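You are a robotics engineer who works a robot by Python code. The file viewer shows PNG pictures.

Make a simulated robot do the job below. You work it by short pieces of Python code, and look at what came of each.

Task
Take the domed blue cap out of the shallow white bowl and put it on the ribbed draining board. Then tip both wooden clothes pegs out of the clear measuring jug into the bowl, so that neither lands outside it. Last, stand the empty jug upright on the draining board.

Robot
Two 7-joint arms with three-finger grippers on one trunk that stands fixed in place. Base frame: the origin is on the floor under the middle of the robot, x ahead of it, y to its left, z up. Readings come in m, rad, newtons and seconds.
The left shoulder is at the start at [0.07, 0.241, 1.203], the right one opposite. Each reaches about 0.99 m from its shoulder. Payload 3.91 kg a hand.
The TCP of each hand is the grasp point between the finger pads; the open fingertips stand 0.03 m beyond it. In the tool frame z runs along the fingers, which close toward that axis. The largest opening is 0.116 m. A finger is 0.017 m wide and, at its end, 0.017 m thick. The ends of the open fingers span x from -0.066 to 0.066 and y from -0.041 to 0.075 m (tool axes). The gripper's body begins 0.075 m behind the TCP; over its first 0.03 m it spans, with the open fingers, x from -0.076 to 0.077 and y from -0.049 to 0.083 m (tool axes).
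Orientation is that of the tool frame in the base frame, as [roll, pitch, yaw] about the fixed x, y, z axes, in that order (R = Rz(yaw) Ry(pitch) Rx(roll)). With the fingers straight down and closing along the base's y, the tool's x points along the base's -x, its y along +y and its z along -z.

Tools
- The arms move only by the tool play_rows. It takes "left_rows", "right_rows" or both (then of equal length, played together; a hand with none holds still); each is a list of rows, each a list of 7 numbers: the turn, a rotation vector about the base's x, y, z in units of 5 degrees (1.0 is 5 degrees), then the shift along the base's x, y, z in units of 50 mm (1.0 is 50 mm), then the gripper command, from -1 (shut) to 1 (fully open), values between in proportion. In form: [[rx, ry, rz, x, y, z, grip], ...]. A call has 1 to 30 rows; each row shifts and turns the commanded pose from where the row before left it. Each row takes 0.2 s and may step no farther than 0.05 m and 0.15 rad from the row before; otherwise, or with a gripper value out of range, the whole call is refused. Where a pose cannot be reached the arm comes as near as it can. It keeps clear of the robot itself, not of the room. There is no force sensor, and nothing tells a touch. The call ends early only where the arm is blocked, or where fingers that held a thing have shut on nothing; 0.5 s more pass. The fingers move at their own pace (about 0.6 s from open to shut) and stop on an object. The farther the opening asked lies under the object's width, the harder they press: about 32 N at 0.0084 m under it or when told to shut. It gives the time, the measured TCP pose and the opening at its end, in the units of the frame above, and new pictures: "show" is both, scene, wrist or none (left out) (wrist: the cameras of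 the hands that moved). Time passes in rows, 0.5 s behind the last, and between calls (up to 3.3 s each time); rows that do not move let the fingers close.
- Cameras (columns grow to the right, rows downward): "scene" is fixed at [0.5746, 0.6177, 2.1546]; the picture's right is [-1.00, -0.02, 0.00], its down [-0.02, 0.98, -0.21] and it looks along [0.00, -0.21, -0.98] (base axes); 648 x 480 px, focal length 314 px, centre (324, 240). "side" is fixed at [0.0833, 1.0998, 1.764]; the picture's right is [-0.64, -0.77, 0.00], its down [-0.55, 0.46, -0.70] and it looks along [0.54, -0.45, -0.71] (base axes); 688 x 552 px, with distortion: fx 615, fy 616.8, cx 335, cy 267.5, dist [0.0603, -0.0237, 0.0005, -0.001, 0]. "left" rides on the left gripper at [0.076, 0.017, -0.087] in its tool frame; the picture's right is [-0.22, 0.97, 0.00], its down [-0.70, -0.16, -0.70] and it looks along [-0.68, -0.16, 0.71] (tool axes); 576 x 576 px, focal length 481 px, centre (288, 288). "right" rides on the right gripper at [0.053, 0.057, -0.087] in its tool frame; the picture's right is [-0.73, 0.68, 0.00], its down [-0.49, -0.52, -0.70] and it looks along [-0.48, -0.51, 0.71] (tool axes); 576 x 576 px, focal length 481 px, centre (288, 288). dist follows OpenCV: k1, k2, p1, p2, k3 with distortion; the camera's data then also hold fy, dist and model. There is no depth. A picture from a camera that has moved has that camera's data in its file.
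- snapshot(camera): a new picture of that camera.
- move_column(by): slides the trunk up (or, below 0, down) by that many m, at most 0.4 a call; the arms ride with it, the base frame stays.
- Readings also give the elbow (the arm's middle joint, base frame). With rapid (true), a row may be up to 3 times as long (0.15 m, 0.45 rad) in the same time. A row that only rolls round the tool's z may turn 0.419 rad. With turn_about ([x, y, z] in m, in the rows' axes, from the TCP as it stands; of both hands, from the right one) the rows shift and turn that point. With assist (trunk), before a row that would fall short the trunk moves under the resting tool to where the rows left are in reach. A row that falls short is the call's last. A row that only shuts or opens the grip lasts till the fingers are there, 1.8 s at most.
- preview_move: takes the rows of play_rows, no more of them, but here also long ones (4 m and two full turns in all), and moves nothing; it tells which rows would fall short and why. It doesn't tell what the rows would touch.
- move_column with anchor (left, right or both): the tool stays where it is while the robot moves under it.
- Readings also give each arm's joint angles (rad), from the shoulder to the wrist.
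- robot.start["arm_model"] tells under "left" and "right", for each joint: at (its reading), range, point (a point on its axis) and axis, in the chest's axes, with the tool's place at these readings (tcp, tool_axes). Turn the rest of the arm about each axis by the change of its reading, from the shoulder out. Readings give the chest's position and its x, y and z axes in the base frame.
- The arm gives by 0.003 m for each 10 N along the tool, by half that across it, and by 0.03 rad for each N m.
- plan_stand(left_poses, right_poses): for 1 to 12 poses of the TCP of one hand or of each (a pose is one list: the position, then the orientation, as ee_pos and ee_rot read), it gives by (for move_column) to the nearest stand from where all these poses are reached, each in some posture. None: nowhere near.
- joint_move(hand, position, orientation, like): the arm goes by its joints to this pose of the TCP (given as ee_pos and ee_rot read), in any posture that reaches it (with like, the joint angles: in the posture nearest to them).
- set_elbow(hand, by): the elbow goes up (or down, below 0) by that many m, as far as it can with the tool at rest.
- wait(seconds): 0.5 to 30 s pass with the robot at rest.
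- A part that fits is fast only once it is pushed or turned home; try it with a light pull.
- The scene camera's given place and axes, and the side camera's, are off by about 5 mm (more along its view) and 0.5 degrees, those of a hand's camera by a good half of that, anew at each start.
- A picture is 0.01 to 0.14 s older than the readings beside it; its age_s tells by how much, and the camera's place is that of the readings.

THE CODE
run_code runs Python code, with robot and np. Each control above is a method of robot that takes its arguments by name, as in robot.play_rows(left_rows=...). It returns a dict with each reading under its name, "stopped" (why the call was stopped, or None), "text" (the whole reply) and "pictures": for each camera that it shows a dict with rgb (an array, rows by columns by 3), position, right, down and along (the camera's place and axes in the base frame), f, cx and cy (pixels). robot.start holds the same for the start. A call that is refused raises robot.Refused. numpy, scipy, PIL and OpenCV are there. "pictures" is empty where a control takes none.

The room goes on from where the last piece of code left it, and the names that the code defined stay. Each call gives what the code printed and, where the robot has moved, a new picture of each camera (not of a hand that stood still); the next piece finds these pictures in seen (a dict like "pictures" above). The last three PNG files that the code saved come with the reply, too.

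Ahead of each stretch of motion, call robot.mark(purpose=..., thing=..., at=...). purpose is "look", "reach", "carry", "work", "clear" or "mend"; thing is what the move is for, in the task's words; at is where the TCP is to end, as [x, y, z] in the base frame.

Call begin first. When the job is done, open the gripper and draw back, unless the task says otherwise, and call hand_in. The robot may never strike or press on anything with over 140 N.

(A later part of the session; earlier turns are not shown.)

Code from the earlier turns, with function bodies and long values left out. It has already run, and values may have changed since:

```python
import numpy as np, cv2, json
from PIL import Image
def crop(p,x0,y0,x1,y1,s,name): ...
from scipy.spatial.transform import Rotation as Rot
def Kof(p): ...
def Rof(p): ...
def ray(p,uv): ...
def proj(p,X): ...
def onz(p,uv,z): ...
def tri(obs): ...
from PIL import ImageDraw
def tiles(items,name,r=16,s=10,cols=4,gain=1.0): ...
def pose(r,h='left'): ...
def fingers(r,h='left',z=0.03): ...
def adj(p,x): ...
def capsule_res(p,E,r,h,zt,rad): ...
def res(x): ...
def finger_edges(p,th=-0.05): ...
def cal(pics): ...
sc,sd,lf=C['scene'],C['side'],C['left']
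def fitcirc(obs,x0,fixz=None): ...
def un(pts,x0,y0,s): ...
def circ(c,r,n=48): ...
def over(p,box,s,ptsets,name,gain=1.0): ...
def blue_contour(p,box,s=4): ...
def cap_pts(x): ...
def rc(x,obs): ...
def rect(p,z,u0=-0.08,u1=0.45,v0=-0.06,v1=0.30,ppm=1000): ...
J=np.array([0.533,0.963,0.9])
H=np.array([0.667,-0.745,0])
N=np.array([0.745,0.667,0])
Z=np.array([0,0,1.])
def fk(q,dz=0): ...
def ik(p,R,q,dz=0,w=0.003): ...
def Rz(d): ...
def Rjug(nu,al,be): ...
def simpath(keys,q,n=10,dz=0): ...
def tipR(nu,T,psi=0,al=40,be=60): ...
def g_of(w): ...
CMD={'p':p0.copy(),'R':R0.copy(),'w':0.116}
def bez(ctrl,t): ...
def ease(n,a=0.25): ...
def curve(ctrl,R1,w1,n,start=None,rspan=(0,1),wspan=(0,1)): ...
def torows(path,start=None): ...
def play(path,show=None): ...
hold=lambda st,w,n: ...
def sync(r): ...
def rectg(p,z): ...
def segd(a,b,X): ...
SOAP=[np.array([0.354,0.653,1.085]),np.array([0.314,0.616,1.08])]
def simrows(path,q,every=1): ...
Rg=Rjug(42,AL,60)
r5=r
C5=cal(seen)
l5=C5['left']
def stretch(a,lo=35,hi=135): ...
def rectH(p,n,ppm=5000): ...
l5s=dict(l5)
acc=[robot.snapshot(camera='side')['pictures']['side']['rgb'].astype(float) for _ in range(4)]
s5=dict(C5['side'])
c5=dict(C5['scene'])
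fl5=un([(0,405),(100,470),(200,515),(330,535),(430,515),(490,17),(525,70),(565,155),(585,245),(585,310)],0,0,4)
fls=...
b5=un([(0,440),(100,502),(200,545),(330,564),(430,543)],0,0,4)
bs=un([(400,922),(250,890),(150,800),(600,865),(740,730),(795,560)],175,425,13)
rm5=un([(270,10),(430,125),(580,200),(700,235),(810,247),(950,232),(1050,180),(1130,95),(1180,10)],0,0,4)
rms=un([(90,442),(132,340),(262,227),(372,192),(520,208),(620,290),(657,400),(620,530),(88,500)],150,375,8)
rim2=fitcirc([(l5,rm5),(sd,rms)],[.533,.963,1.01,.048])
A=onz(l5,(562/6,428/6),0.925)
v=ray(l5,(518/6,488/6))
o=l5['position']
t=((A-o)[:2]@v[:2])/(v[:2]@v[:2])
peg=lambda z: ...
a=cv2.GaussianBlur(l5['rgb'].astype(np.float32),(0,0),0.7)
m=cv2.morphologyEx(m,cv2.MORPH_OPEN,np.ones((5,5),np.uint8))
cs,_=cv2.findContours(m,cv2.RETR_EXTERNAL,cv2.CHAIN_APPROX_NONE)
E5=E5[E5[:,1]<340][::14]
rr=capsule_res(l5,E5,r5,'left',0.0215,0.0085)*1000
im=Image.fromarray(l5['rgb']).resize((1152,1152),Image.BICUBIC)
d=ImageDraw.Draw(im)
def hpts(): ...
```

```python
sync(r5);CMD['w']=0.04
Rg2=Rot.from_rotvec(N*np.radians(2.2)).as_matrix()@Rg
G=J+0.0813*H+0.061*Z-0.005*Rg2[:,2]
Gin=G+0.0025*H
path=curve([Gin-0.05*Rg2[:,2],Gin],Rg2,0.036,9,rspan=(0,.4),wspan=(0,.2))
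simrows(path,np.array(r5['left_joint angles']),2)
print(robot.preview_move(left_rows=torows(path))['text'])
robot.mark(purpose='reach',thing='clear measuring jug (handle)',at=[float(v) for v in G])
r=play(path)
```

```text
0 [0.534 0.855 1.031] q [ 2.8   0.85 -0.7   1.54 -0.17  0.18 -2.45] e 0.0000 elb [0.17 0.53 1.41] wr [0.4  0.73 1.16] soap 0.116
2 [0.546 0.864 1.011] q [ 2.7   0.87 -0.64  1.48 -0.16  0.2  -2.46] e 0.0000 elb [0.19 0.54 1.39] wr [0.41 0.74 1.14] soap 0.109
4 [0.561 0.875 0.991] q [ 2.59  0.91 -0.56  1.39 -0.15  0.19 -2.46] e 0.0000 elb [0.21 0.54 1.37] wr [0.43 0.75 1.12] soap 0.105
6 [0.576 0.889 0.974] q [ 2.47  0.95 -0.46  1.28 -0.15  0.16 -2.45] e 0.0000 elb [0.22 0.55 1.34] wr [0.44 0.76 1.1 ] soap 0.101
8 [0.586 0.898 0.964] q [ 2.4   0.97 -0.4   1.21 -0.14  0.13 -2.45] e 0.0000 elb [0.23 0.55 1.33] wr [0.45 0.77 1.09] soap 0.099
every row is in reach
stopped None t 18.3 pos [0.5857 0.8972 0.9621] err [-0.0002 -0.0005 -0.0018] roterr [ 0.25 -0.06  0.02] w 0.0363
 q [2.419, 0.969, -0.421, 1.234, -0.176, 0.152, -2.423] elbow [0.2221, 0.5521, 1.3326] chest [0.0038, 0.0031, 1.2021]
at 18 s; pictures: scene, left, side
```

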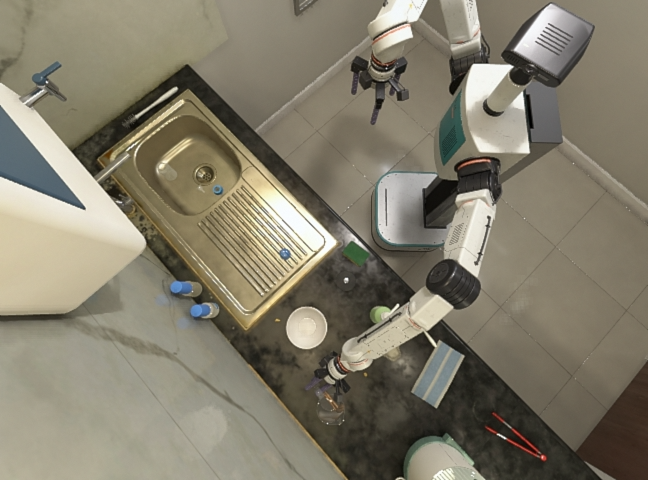

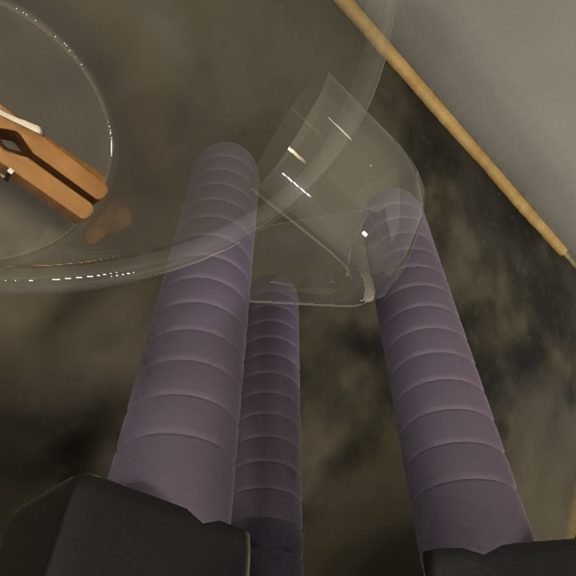

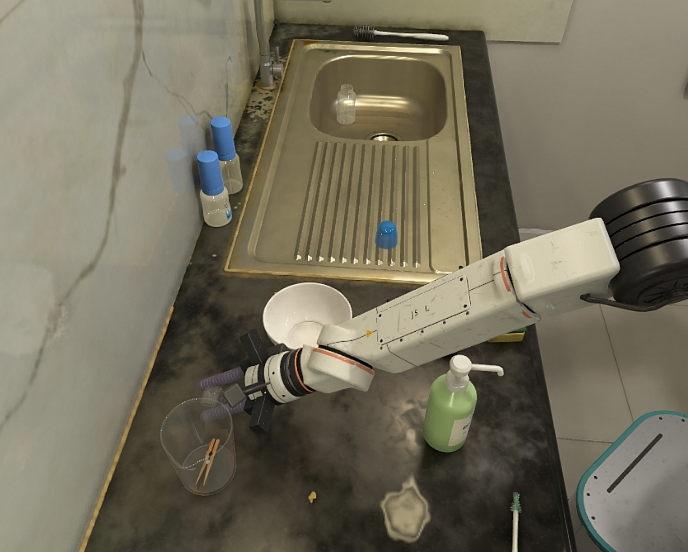

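```python
RAW6=dict(seen);r6=r
C6=cal(seen);l6=C6['left']
l6s=dict(l6);l6s['rgb']=stretch(l6['rgb'],40,140)
over(l6s,(0,0,480,360),3,[hpts(),circ(rim2[0][:3],rim2[0][3],96),circ([.5341,.9626,.9023],.0379)],'a.png')
s6=dict(C6['side']);s6['rgb']=stretch(s6['rgb'],20,160)
over(s6,(150,345,290,505),6,[hpts(),circ(rim2[0][:3],rim2[0][3])],'b.png')
print((fingers(r6,z=0.0215)-J)@np.c_[H,N,Z])
```

```text
[[ 0.0977  0.0262  0.0682]
 [ 0.0962 -0.0001  0.0304]
 [ 0.057   0.0129  0.0509]]
at 18 s; pictures: a.png, b.png
```

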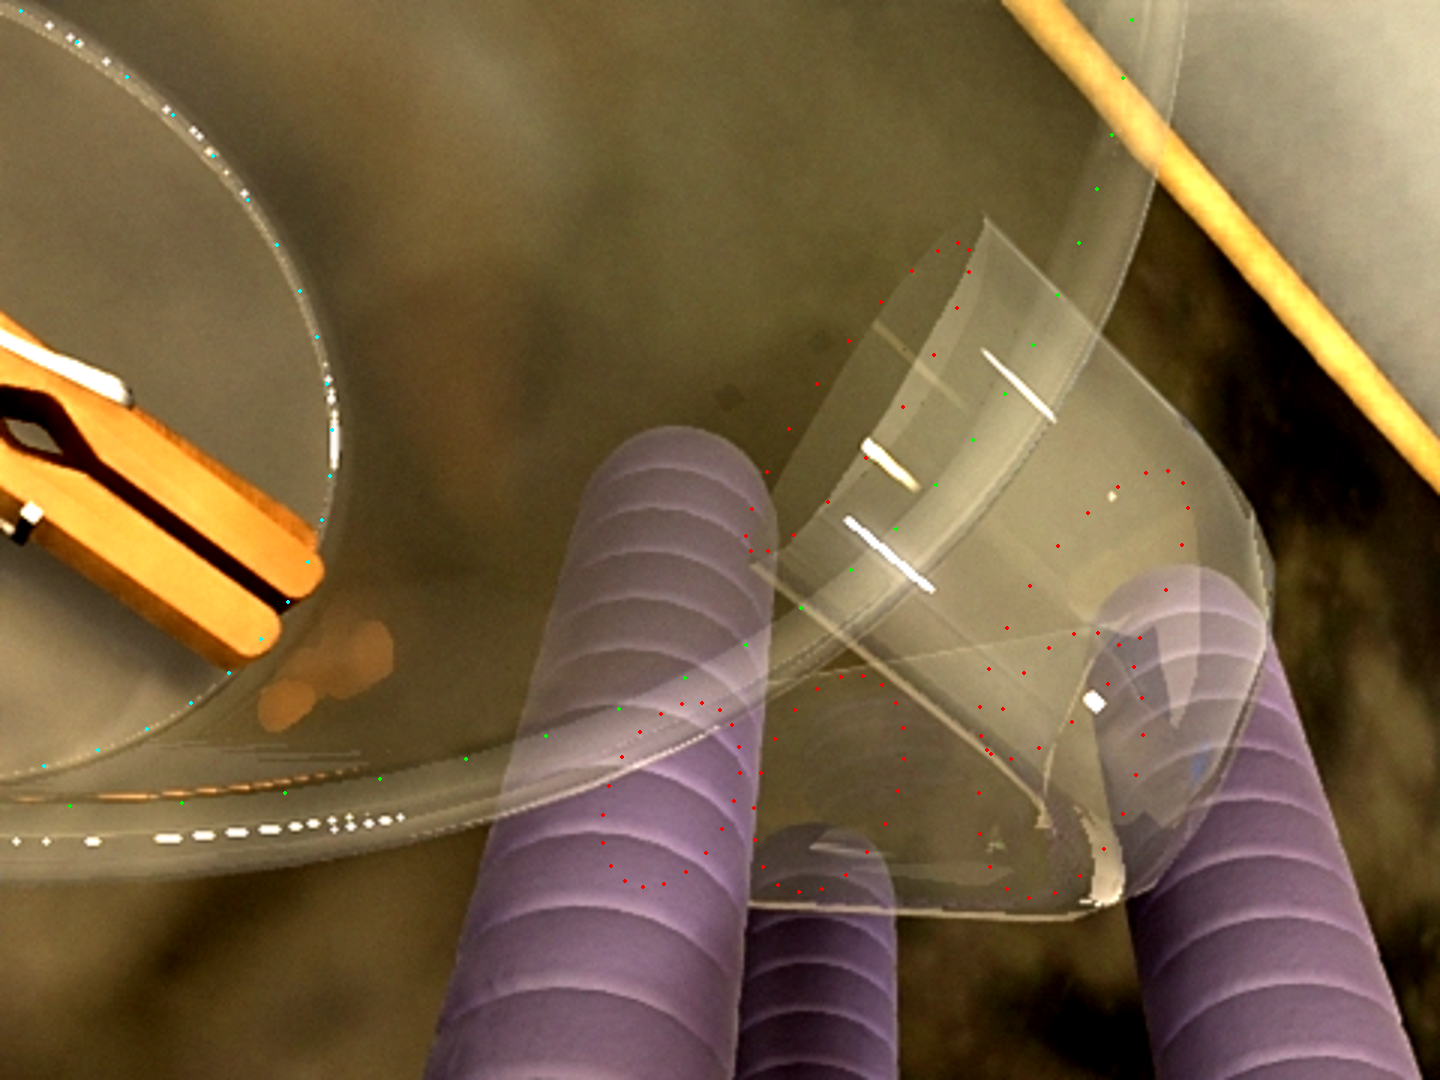

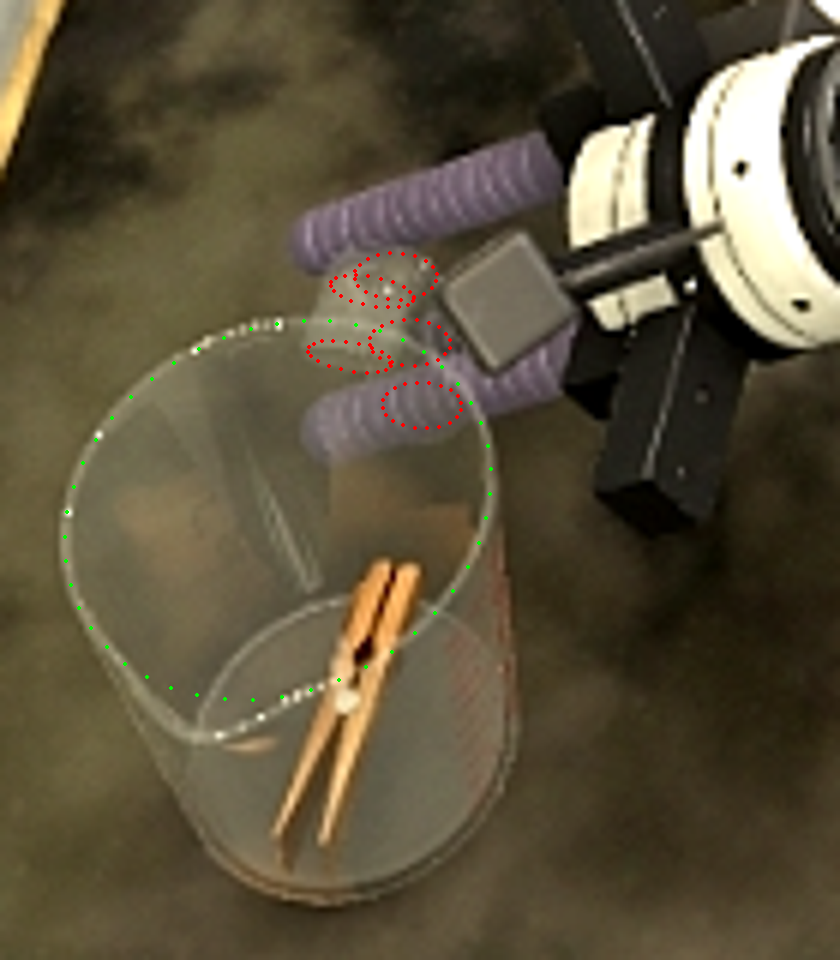

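```python
p=CMD['p'];R=CMD['R']
path=[{'p':p+0.004*N+0.001*Z,'R':R,'w':0.036},{'p':p+0.0055*N+0.0012*Z-0.001*H,'R':R,'w':0.029},{'p':p+0.0055*N+0.0012*Z-0.0022*H,'R':R,'w':0.022}]
path+=hold(path[-1],0.0,2)
r=play(path)
```

```text
stopped None t 19.7 pos [0.5909 0.9045 0.9634] err [ 0.0023  0.0014 -0.0017] roterr [0.11 0.27 0.19] w 0.0175
 q [2.388, 0.97, -0.398, 1.192, -0.168, 0.117, -2.409] elbow [0.2287, 0.5544, 1.3265] chest [0.0039, 0.0032, 1.2021]
at 20 s; pictures: scene, left, side
```

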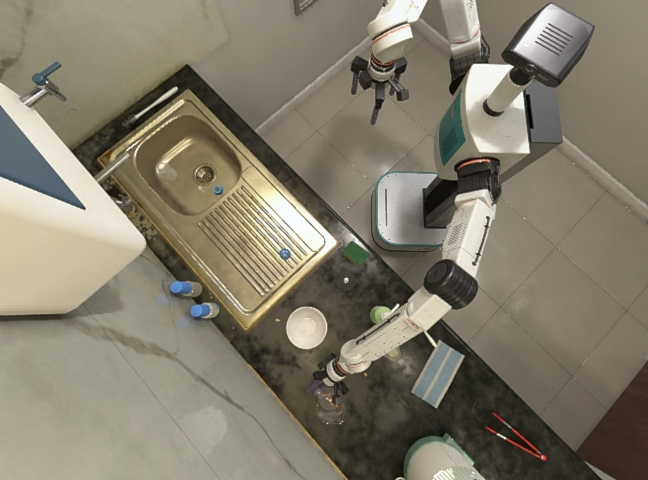

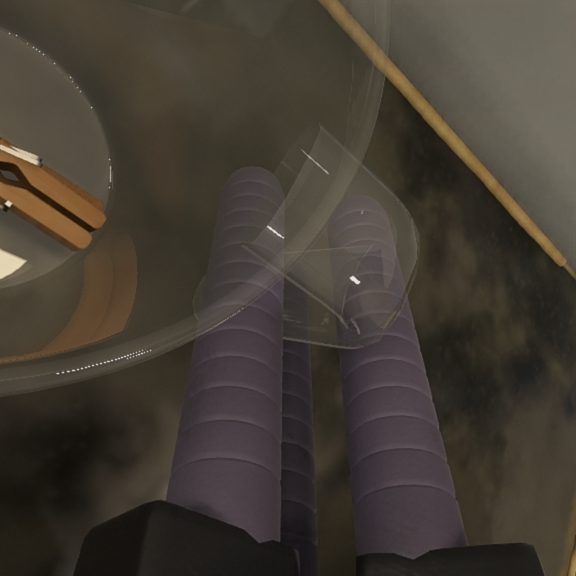

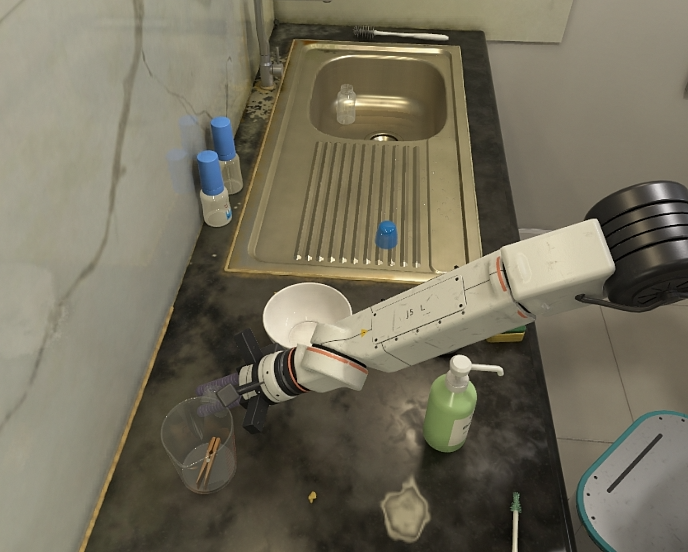

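```python
RAW7=dict(seen);r7=r
C7=cal(seen);l7=C7['left']
l7s=dict(l7);l7s['rgb']=stretch(l7['rgb'],30,120)
over(l7s,(0,0,450,420),3,[circ(rim2[0][:3],rim2[0][3],96),circ([.5341,.9626,.9023],.0379)],'a.png')
s7=dict(C7['side']);s7['rgb']=stretch(s7['rgb'],20,160)
over(s7,(150,375,250,505),8,[circ(rim2[0][:3],rim2[0][3]),circ([.5341,.9626,.9023],.0379)],'b.png')
```

```text
at 20 s; pictures: a.png, b.png
```

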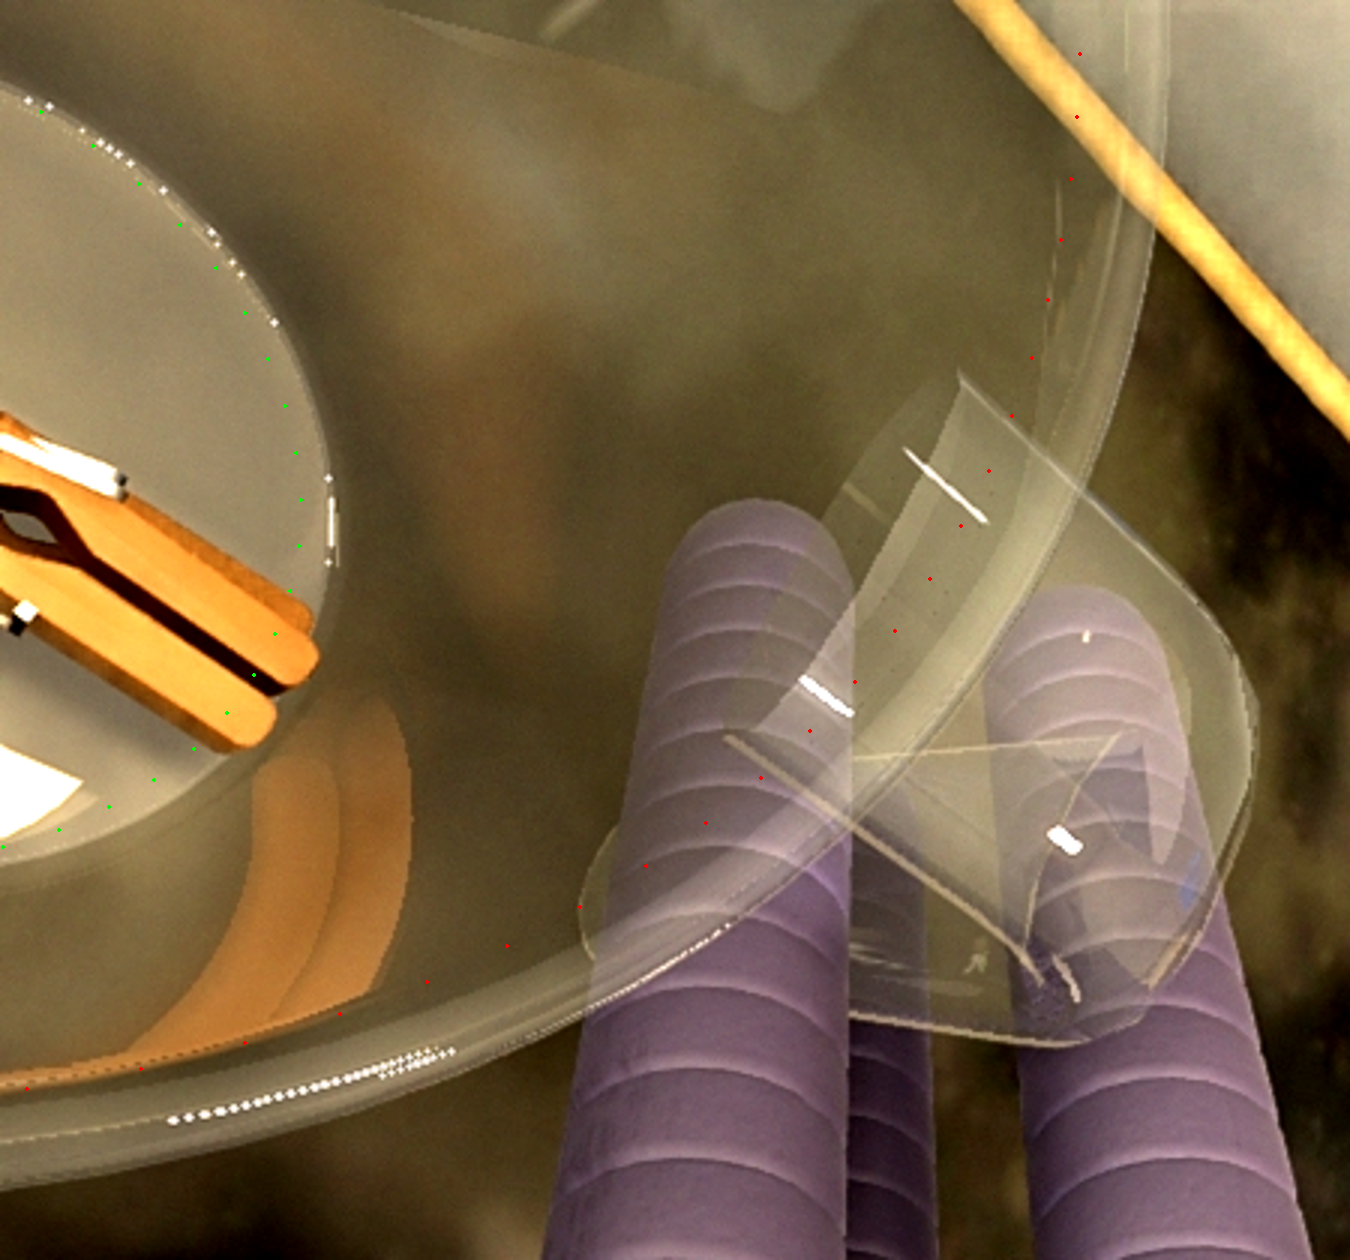

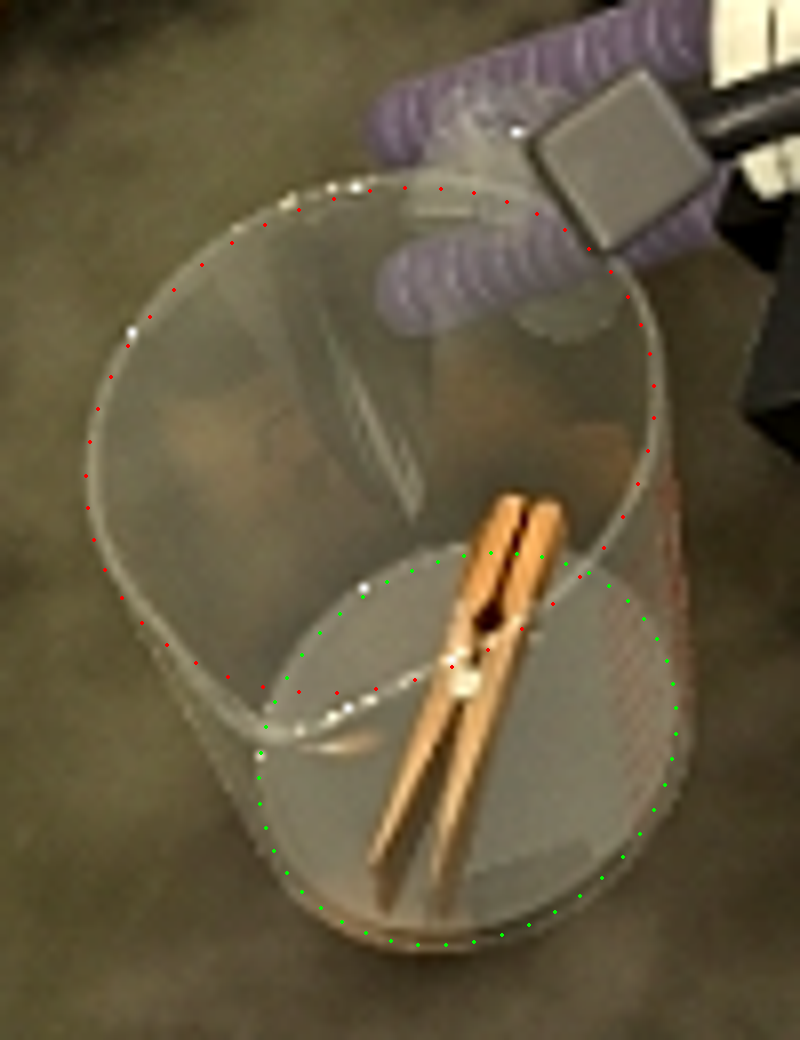

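```python
from scipy.interpolate import PchipInterpolator as PC
pg,Rgm=pose(r7);pg=(pg+CMD['p'])/2;Rgm=CMD['R']
J2=np.array([0.5352,0.9607,0.900]);NU0=np.degrees(np.arctan2(N[1],N[0]))
Rj0=Rz(NU0)
TCPj=Rj0.T@(pg-J2);Rtj=Rj0.T@Rgm;LIP=np.array([0,0.057,0.116])
CMD['p']=pg.copy()
print('tcp in jug',TCPj)
PSI=10
def Rjg(nu,T,psi=PSI):
    ax=Rz(nu-psi)[:,0];return Rot.from_rotvec(-ax*np.radians(T)).as_matrix()@Rz(nu)
def jstate(lip,nu,T,psi=PSI,w=0.0):
    R=Rjg(nu,T,psi);return {'p':np.array(lip)+R@(TCPj-LIP),'R':R@Rtj,'w':w}
JP=np.vstack([circ([0,0,z],0.040+0.0085*z/0.116,24) for z in np.linspace(0,0.116,9)]+[LIP[None],[[0,.052,.103]]])
def jugpts(b,Pj=JP):
    R=b['R']@Rtj.T;return b['p']+(Pj-TCPj)@R.T
BC=np.array([0.6258,0.7018]);BP=np.vstack([circ([*BC,z],rr,90) for z,rr in [(0.968,.074),(0.955,.070),(0.94,.063),(0.925,.052),(0.91,.036)]])
cam_t=np.array([0.076,0.017,-0.090])-0.012*np.array([-0.68,-0.16,0.71])
SPH=[(cam_t,0.022),(np.array([.06,.014,-.125]),.012)]+[(np.array([rr*np.cos(a),rr*np.sin(a),-0.105]),0.018) for a in np.radians([90,210,330]) for rr in (.05,.075)]+[(np.array([0,0,z]),.047) for z in (-.11,-.14,-.17)]+[(np.array([0,0,-.225]),.07)]
from scipy.spatial.distance import cdist
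SOAPP=np.vstack([circ([.354,.653,z],.038,16) for z in (.95,1.0,1.03)]+[np.array(SOAP)])
CAPP=np.vstack([circ([.727,.421,z],.023,12) for z in (.9,.925)]+[[[.727,.421,.948]]])
def check(path,q,every=1):
    for i,b in enumerate(path):
        q,e=ik(b['p'],b['R'],q);p,R,pts=fk(q)
        if i%every and i<len(path)-1: continue
        jp=jugpts(b);cs=np.array([b['p']+b['R']@c for c,_ in SPH]);rs=np.array([k for _,k in SPH])
        f=lambda Q:(cdist(cs,Q).min(1)-rs).min()
        fa=min(segd(pts[3],pts[5],X) for X in SOAPP)-0.05
        print(i,b['p'].round(3),q.round(1),'e%.3f'%e,'jug-bowl %.3f jug-cap %.3f low %.3f | hand-bowl %.3f cap %.3f low %.3f soap %.3f'%(cdist(jp,BP).min(),cdist(jp,CAPP).min(),jp[:,2].min(),f(BP),f(CAPP),(cs[:,2]-rs).min(),min(f(SOAPP),fa)))
    return q
NU=92
dp=Rz(NU-PSI)[:,1]
lipP=np.r_[BC,0]-0.038*dp
lip0=J2+Rj0@LIP
endA=jstate(lipP+[0,0,1.035],NU,55)
nA=18
pa=curve([pg+[0,0,.10],pg+[.01,-.015,.16],endA['p']+[-.04,.07,.02],endA['p']],endA['R'],0,nA)
sm=lambda t:(lambda u:u*u*(3-2*u)*0.5+u*0.5)(np.clip(t,0,1))
for b,e in zip(pa,ease(nA)): b['R']=Rjg(NU0+(NU-NU0)*sm((e-.1)/.9),55*sm((e-.15)/.85))@Rtj
lipz=PC([55,75,90,110,125,140],[1.035,1.002,0.985,0.980,0.984,0.995])
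pour=lambda Ts:[jstate(lipP+[0,0,float(lipz(T))],NU,T) for T in Ts]
pb=pour([60,66,72,77,80]);pc=pour(np.arange(85,141,5))
q=check(pa+pb+pc,np.array(r7['left_joint angles']))
rows=np.array(torows(pa+pb+pc));print(np.linalg.norm(rows[:,:3],axis=1).max()*5,np.linalg.norm(rows[:,3:6],axis=1).max())
print(robot.preview_move(left_rows=torows(pa+pb+pc[1::2]))['text'])
```

```text
tcp in jug [ 0.0027 -0.0788  0.0642]
0 [0.59  0.904 0.971] [ 2.4  1.  -0.4  1.2 -0.2  0.1 -2.4] e0.000 jug-bowl 0.156 jug-cap 0.508 low 0.907 | hand-bowl 0.046 cap 0.387 low 0.958 soap 0.056
1 [0.59  0.904 0.983] [ 2.4  1.  -0.4  1.2 -0.2  0.1 -2.4] e0.000 jug-bowl 0.156 jug-cap 0.508 low 0.919 | hand-bowl 0.048 cap 0.388 low 0.971 soap 0.064
2 [0.591 0.903 1.001] [ 2.5  0.9 -0.5  1.2 -0.1  0.1 -2.4] e0.000 jug-bowl 0.157 jug-cap 0.509 low 0.937 | hand-bowl 0.055 cap 0.390 low 0.989 soap 0.077
3 [0.593 0.9   1.024] [ 2.5  0.9 -0.5  1.2 -0.1  0.  -2.3] e0.000 jug-bowl 0.153 jug-cap 0.505 low 0.959 | hand-bowl 0.064 cap 0.388 low 1.012 soap 0.094
4 [0.6   0.894 1.048] [ 2.5  0.8 -0.5  1.2 -0.   0.  -2.3] e0.000 jug-bowl 0.142 jug-cap 0.494 low 0.978 | hand-bowl 0.079 cap 0.383 low 1.039 soap 0.114
5 [0.61  0.885 1.069] [ 2.5  0.7 -0.6  1.2  0.1 -0.  -2.2] e0.000 jug-bowl 0.127 jug-cap 0.478 low 0.992 | hand-bowl 0.097 cap 0.375 low 1.064 soap 0.132
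6 [0.624 0.872 1.086] [ 2.4  0.6 -0.6  1.2  0.2 -0.1 -2. ] e0.000 jug-bowl 0.109 jug-cap 0.457 low 1.000 | hand-bowl 0.118 cap 0.364 low 1.085 soap 0.148
7 [0.641 0.857 1.099] [ 2.4  0.6 -0.6  1.2  0.3 -0.1 -1.9] e0.000 jug-bowl 0.091 jug-cap 0.432 low 1.005 | hand-bowl 0.139 cap 0.351 low 1.103 soap 0.164
8 [0.658 0.841 1.108] [ 2.4  0.5 -0.7  1.2  0.4 -0.1 -1.8] e0.000 jug-bowl 0.074 jug-cap 0.405 low 1.005 | hand-bowl 0.158 cap 0.339 low 1.117 soap 0.179
9 [0.676 0.825 1.115] [ 2.3  0.4 -0.7  1.2  0.5 -0.1 -1.7] e0.000 jug-bowl 0.058 jug-cap 0.377 low 1.004 | hand-bowl 0.162 cap 0.328 low 1.127 soap 0.194
10 [0.695 0.808 1.119] [ 2.3  0.3 -0.7  1.2  0.5 -0.2 -1.5] e0.000 jug-bowl 0.044 jug-cap 0.349 low 1.002 | hand-bowl 0.156 cap 0.317 low 1.124 soap 0.208
11 [0.713 0.79  1.122] [ 2.2  0.3 -0.8  1.2  0.6 -0.2 -1.4] e0.000 jug-bowl 0.034 jug-cap 0.322 low 0.999 | hand-bowl 0.154 cap 0.308 low 1.119 soap 0.223
12 [0.731 0.772 1.123] [ 2.1  0.2 -0.8  1.2  0.7 -0.2 -1.2] e0.000 jug-bowl 0.030 jug-cap 0.297 low 0.996 | hand-bowl 0.158 cap 0.299 low 1.113 soap 0.237
13 [0.748 0.753 1.122] [ 2.1  0.1 -0.9  1.2  0.8 -0.2 -1.1] e0.000 jug-bowl 0.031 jug-cap 0.274 low 0.993 | hand-bowl 0.145 cap 0.280 low 1.106 soap 0.250
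14 [0.764 0.736 1.121] [ 2.   0.  -1.   1.2  0.9 -0.2 -0.9] e0.000 jug-bowl 0.040 jug-cap 0.255 low 0.989 | hand-bowl 0.132 cap 0.260 low 1.099 soap 0.258
15 [0.775 0.721 1.118] [ 1.9 -0.  -1.   1.1  0.9 -0.2 -0.8] e0.000 jug-bowl 0.045 jug-cap 0.242 low 0.986 | hand-bowl 0.125 cap 0.245 low 1.093 soap 0.262
16 [0.781 0.711 1.116] [ 1.9 -0.  -1.1  1.1  0.9 -0.3 -0.7] e0.000 jug-bowl 0.047 jug-cap 0.233 low 0.983 | hand-bowl 0.122 cap 0.235 low 1.089 soap 0.266
17 [0.785 0.706 1.114] [ 1.9 -0.1 -1.1  1.1  0.9 -0.3 -0.7] e0.000 jug-bowl 0.048 jug-cap 0.228 low 0.982 | hand-bowl 0.121 cap 0.230 low 1.086 soap 0.268
18 [0.777 0.707 1.115] [ 2.  -0.  -1.   1.2  0.9 -0.1 -0.8] e0.000 jug-bowl 0.044 jug-cap 0.229 low 0.982 | hand-bowl 0.114 cap 0.228 low 1.080 soap 0.256
19 [0.768 0.708 1.116] [ 2.1  0.  -0.8  1.3  0.8  0.1 -0.8] e0.000 jug-bowl 0.041 jug-cap 0.230 low 0.983 | hand-bowl 0.106 cap 0.226 low 1.072 soap 0.243
20 [0.757 0.71  1.117] [ 2.2  0.1 -0.7  1.4  0.6  0.3 -0.8] e0.000 jug-bowl 0.037 jug-cap 0.231 low 0.986 | hand-bowl 0.098 cap 0.224 low 1.065 soap 0.228
21 [0.747 0.711 1.117] [ 2.2  0.1 -0.6  1.4  0.4  0.4 -0.8] e0.000 jug-bowl 0.034 jug-cap 0.232 low 0.989 | hand-bowl 0.091 cap 0.224 low 1.059 soap 0.210
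22 [0.74  0.712 1.117] [ 2.2  0.2 -0.6  1.5  0.4  0.5 -0.7] e0.000 jug-bowl 0.032 jug-cap 0.232 low 0.991 | hand-bowl 0.087 cap 0.223 low 1.055 soap 0.199
23 [0.73  0.714 1.117] [ 2.3  0.2 -0.6  1.5  0.3  0.6 -0.7] e0.000 jug-bowl 0.029 jug-cap 0.233 low 0.989 | hand-bowl 0.081 cap 0.223 low 1.048 soap 0.180
24 [0.718 0.715 1.118] [ 2.3  0.2 -0.5  1.6  0.2  0.7 -0.6] e0.000 jug-bowl 0.028 jug-cap 0.235 low 0.985 | hand-bowl 0.076 cap 0.225 low 1.044 soap 0.162
25 [0.707 0.717 1.12 ] [ 2.3  0.3 -0.5  1.6  0.1  0.8 -0.6] e0.000 jug-bowl 0.028 jug-cap 0.237 low 0.983 | hand-bowl 0.073 cap 0.226 low 1.039 soap 0.146
26 [0.695 0.719 1.122] [ 2.3  0.3 -0.5  1.6  0.   1.  -0.5] e0.000 jug-bowl 0.029 jug-cap 0.240 low 0.981 | hand-bowl 0.069 cap 0.227 low 1.032 soap 0.129
27 [0.682 0.72  1.122] [ 2.3  0.3 -0.5  1.7 -0.   1.1 -0.5] e0.000 jug-bowl 0.031 jug-cap 0.242 low 0.980 | hand-bowl 0.061 cap 0.228 low 1.024 soap 0.113
28 [0.67  0.722 1.123] [ 2.3  0.3 -0.5  1.7 -0.1  1.2 -0.4] e0.000 jug-bowl 0.033 jug-cap 0.245 low 0.980 | hand-bowl 0.053 cap 0.229 low 1.017 soap 0.098
29 [0.658 0.724 1.123] [ 2.3  0.3 -0.5  1.7 -0.1  1.3 -0.4] e0.000 jug-bowl 0.035 jug-cap 0.247 low 0.981 | hand-bowl 0.045 cap 0.231 low 1.011 soap 0.083
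30 [0.645 0.725 1.123] [ 2.3  0.3 -0.5  1.7 -0.2  1.4 -0.3] e0.000 jug-bowl 0.037 jug-cap 0.250 low 0.982 | hand-bowl 0.038 cap 0.232 low 1.005 soap 0.070
31 [0.633 0.727 1.123] [ 2.3  0.4 -0.6  1.7 -0.2  1.5 -0.3] e0.000 jug-bowl 0.039 jug-cap 0.252 low 0.984 | hand-bowl 0.032 cap 0.234 low 0.999 soap 0.058
32 [0.622 0.729 1.122] [ 2.3  0.4 -0.6  1.8 -0.2  1.6 -0.2] e0.000 jug-bowl 0.041 jug-cap 0.254 low 0.987 | hand-bowl 0.026 cap 0.234 low 0.993 soap 0.047
33 [0.61  0.73  1.121] [ 2.2  0.4 -0.5  1.8 -0.2  1.7 -0.2] e0.000 jug-bowl 0.042 jug-cap 0.256 low 0.990 | hand-bowl 0.021 cap 0.234 low 0.987 soap 0.038
34 [0.599 0.732 1.12 ] [ 2.2  0.4 -0.5  1.8 -0.2  1.7 -0.2] e0.000 jug-bowl 0.045 jug-cap 0.257 low 0.995 | hand-bowl 0.017 cap 0.234 low 0.976 soap 0.032
7.1990201873304756 0.5089891548483305
every row is in reach
at 20 s; pictures: scene, side
```

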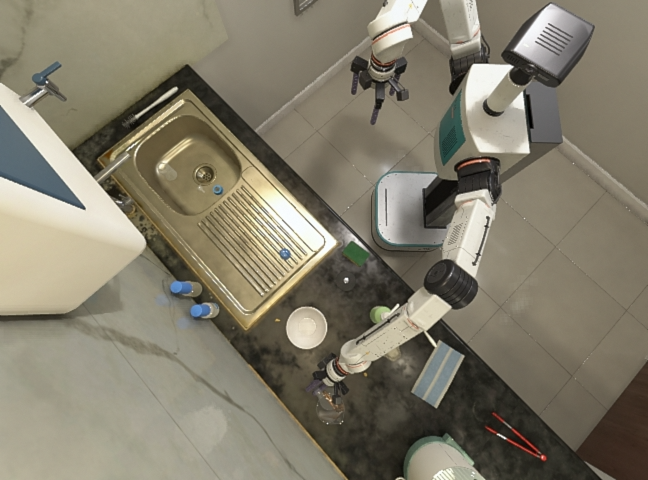

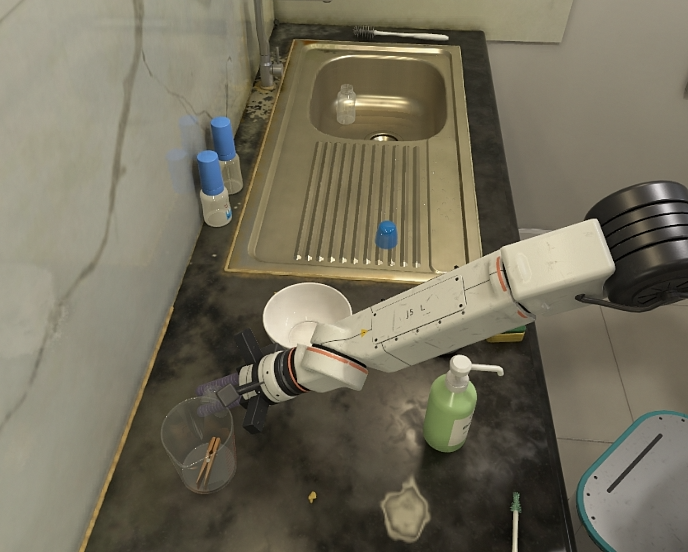

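```python
NU=95
dp=Rz(NU-PSI)[:,1];lipP=np.r_[BC,0]-0.036*dp
lipz=PC([65,78,90,110,125,140],[1.020,0.998,0.983,0.976,0.980,0.995])
endA=jstate(lipP+[0,0,1.020],NU,65);nA=20
pa=curve([pg+[0,0,.10],pg+[.01,-.015,.16],endA['p']+[-.02,.07,.02],endA['p']],endA['R'],0,nA)
for b,e in zip(pa,ease(nA)): b['R']=Rjg(NU0+(NU-NU0)*sm((e-.1)/.9),65*sm((e-.15)/.85))@Rtj
pb=pour([69,73,77,80])
q=check(pa+pb+pour([100,120,130,140]),np.array(r7['left_joint angles']),3)
rows=np.array(torows(pa+pb));print(np.linalg.norm(rows[:,:3],axis=1).max()*5)
pv=robot.preview_move(left_rows=torows(pa+pb+pour([100,120,130,140])))['text'];print(pv)
assert pv.startswith('every')
robot.mark(purpose='carry',thing='clear measuring jug',at=[float(v) for v in pb[-1]['p']])
r=play(pa+pb)
```

```text
0 [0.59  0.904 0.97 ] [ 2.4  1.  -0.4  1.2 -0.2  0.1 -2.4] e0.000 jug-bowl 0.156 jug-cap 0.508 low 0.905 | hand-bowl 0.046 cap 0.386 low 0.957 soap 0.055
3 [0.592 0.902 1.012] [ 2.5  0.9 -0.5  1.2 -0.1  0.1 -2.4] e0.000 jug-bowl 0.155 jug-cap 0.507 low 0.948 | hand-bowl 0.059 cap 0.389 low 1.000 soap 0.085
6 [0.611 0.885 1.072] [ 2.5  0.7 -0.6  1.2  0.1 -0.1 -2.1] e0.000 jug-bowl 0.123 jug-cap 0.474 low 0.989 | hand-bowl 0.102 cap 0.375 low 1.069 soap 0.135
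9 [0.653 0.849 1.108] [ 2.4  0.5 -0.6  1.2  0.4 -0.1 -1.8] e0.000 jug-bowl 0.074 jug-cap 0.408 low 0.999 | hand-bowl 0.158 cap 0.348 low 1.120 soap 0.173
12 [0.7   0.806 1.123] [ 2.3  0.4 -0.7  1.2  0.6 -0.1 -1.5] e0.000 jug-bowl 0.036 jug-cap 0.335 low 0.997 | hand-bowl 0.146 cap 0.325 low 1.113 soap 0.203
15 [0.744 0.757 1.126] [ 2.1  0.1 -0.8  1.2  0.9 -0.  -1.2] e0.000 jug-bowl 0.041 jug-cap 0.275 low 0.993 | hand-bowl 0.132 cap 0.275 low 1.094 soap 0.238
18 [0.765 0.721 1.12 ] [ 2.  -0.  -1.   1.2  1.1 -0.1 -0.9] e0.000 jug-bowl 0.044 jug-cap 0.243 low 0.987 | hand-bowl 0.111 cap 0.232 low 1.079 soap 0.245
21 [0.752 0.717 1.118] [ 2.1  0.1 -0.7  1.4  0.7  0.3 -0.9] e0.000 jug-bowl 0.036 jug-cap 0.238 low 0.987 | hand-bowl 0.097 cap 0.223 low 1.065 soap 0.228
24 [0.692 0.722 1.118] [ 2.3  0.2 -0.6  1.6  0.1  0.9 -0.5] e0.000 jug-bowl 0.027 jug-cap 0.243 low 0.978 | hand-bowl 0.065 cap 0.221 low 1.028 soap 0.133
27 [0.595 0.731 1.12 ] [ 2.2  0.3 -0.6  1.8 -0.1  1.7 -0.1] e0.000 jug-bowl 0.047 jug-cap 0.258 low 0.995 | hand-bowl 0.017 cap 0.226 low 0.976 soap 0.041
7.338292663787456
every row is in reach
stopped None t 25.0 pos [0.7359 0.7164 1.1148] err [-0.0019 -0.0019 -0.0025] roterr [-0.06  0.24  0.37] w 0.0175
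 q [2.267, 0.209, -0.546, 1.466, 0.531, 0.534, -0.953] elbow [0.3647, 0.3359, 1.4147] chest [0.005, 0.0015, 1.2021]
at 25 s; pictures: scene, left, side
```

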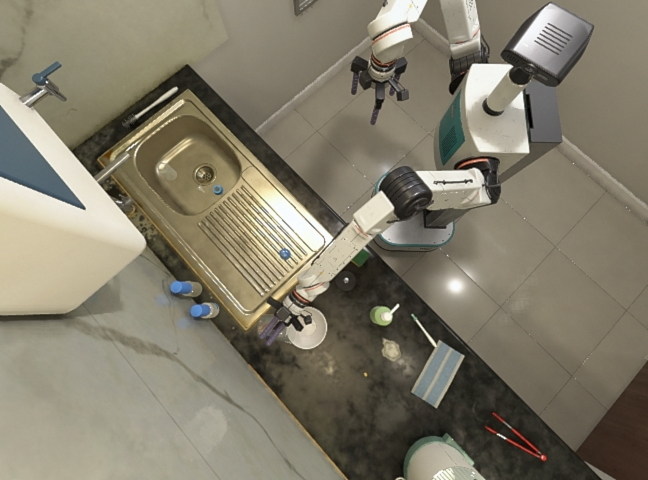

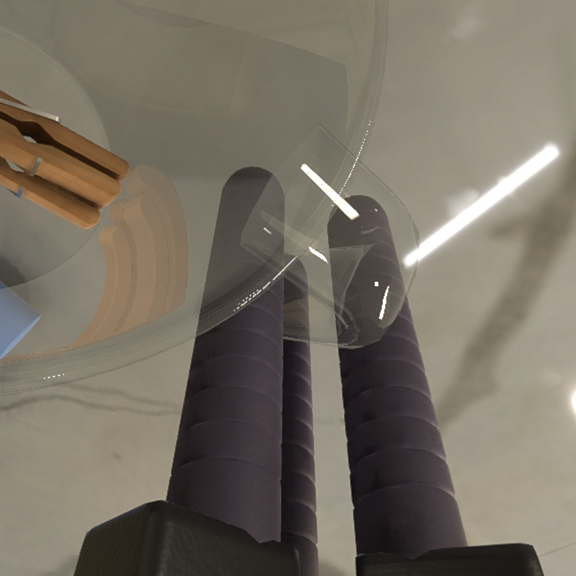

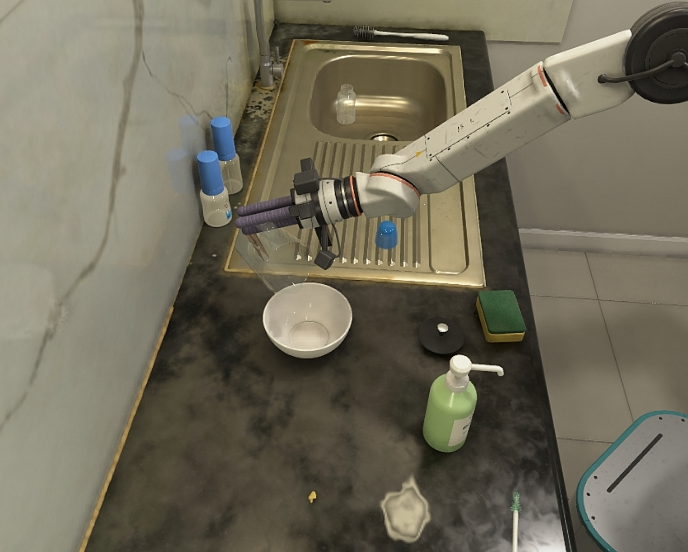

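```python
RAW8=dict(seen);r8=r
C8=cal(seen)
RIMj=np.vstack([circ([0,0,.115],.0475,36),LIP[None]]);BASj=circ([0,0,0],.04,24)
def now(r): 
    p,R=pose(r);return {'p':p,'R':R,'w':0.0}
b=now(r)
over(C8['side'],(215,190,365,370),6,[jugpts(b,RIMj),jugpts(b,BASj)],'a.png',1.2)
over(C8['scene'],(245,285,335,360),10,[jugpts(b,RIMj),jugpts(b,BASj)],'b.png',1.1)
print(jugpts(b,LIP[None]),BC)
```

```text
[[0.6594 0.6961 0.9929]] [0.6258 0.7018]
at 25 s; pictures: a.png, b.png
```

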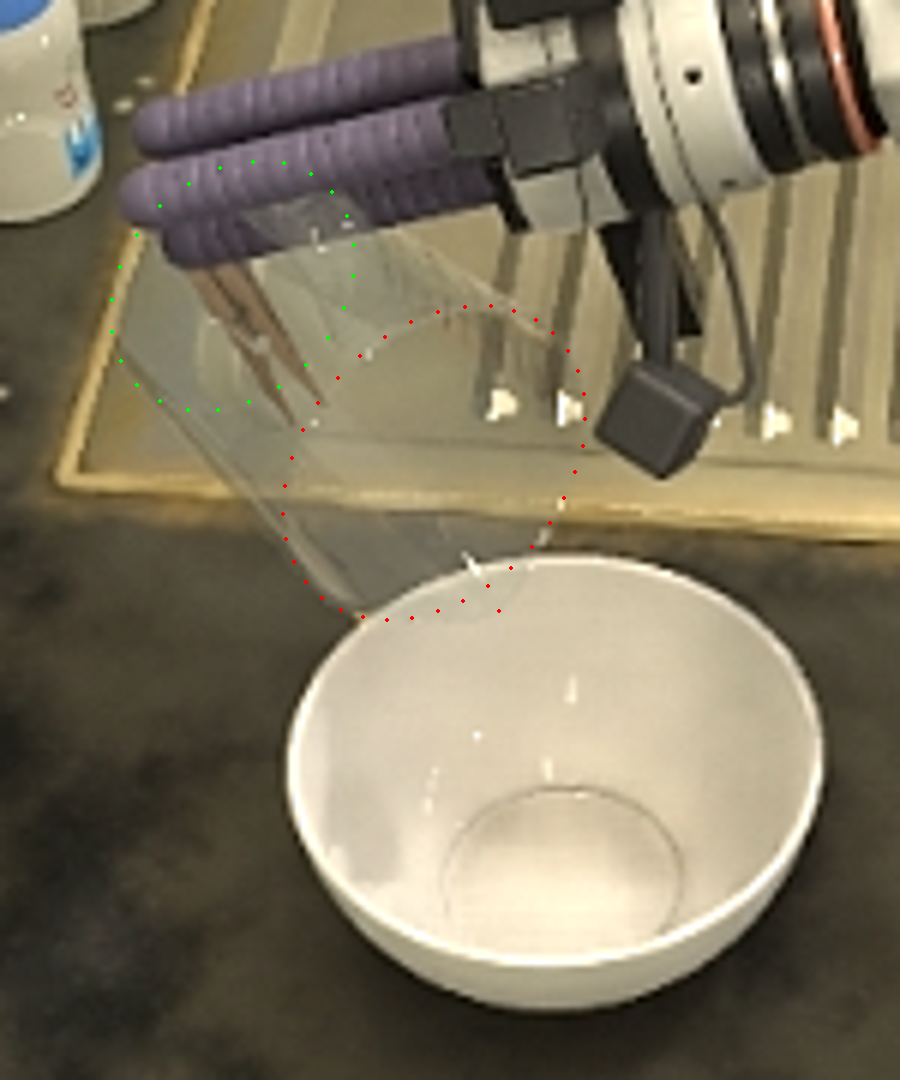

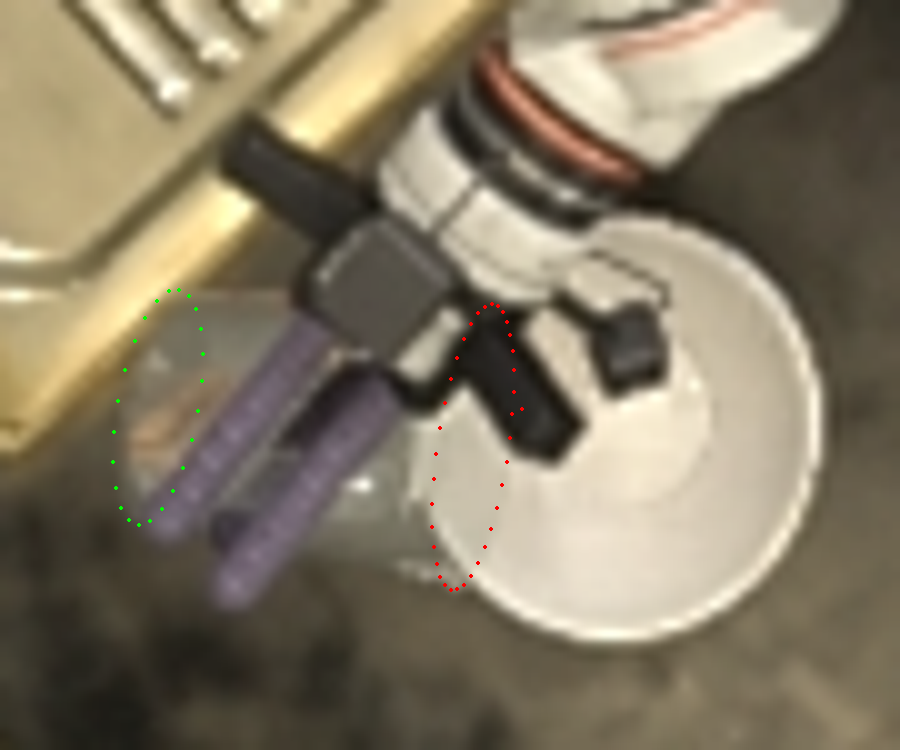

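```python
CMD['p']=(CMD['p']+pose(r8)[0])/2
pc=pour([82,85,88,91]+list(np.arange(93.5,118.6,1.785)))
robot.mark(purpose='work',thing='wooden clothes pegs (tip from the jug into the bowl)',at=[float(v) for v in pc[-1]['p']])
r=play(pc)
```

```text
stopped None t 29.2 pos [0.6471 0.7277 1.1203] err [0.0012 0.0014 0.001 ] roterr [-0.33  0.16 -0.03] w 0.0175
 q [2.33, 0.396, -0.496, 1.733, -0.11, 1.361, -0.461] elbow [0.3341, 0.398, 1.4126] chest [0.0047, 0.001, 1.2028]
at 29 s; pictures: scene, left, side
```

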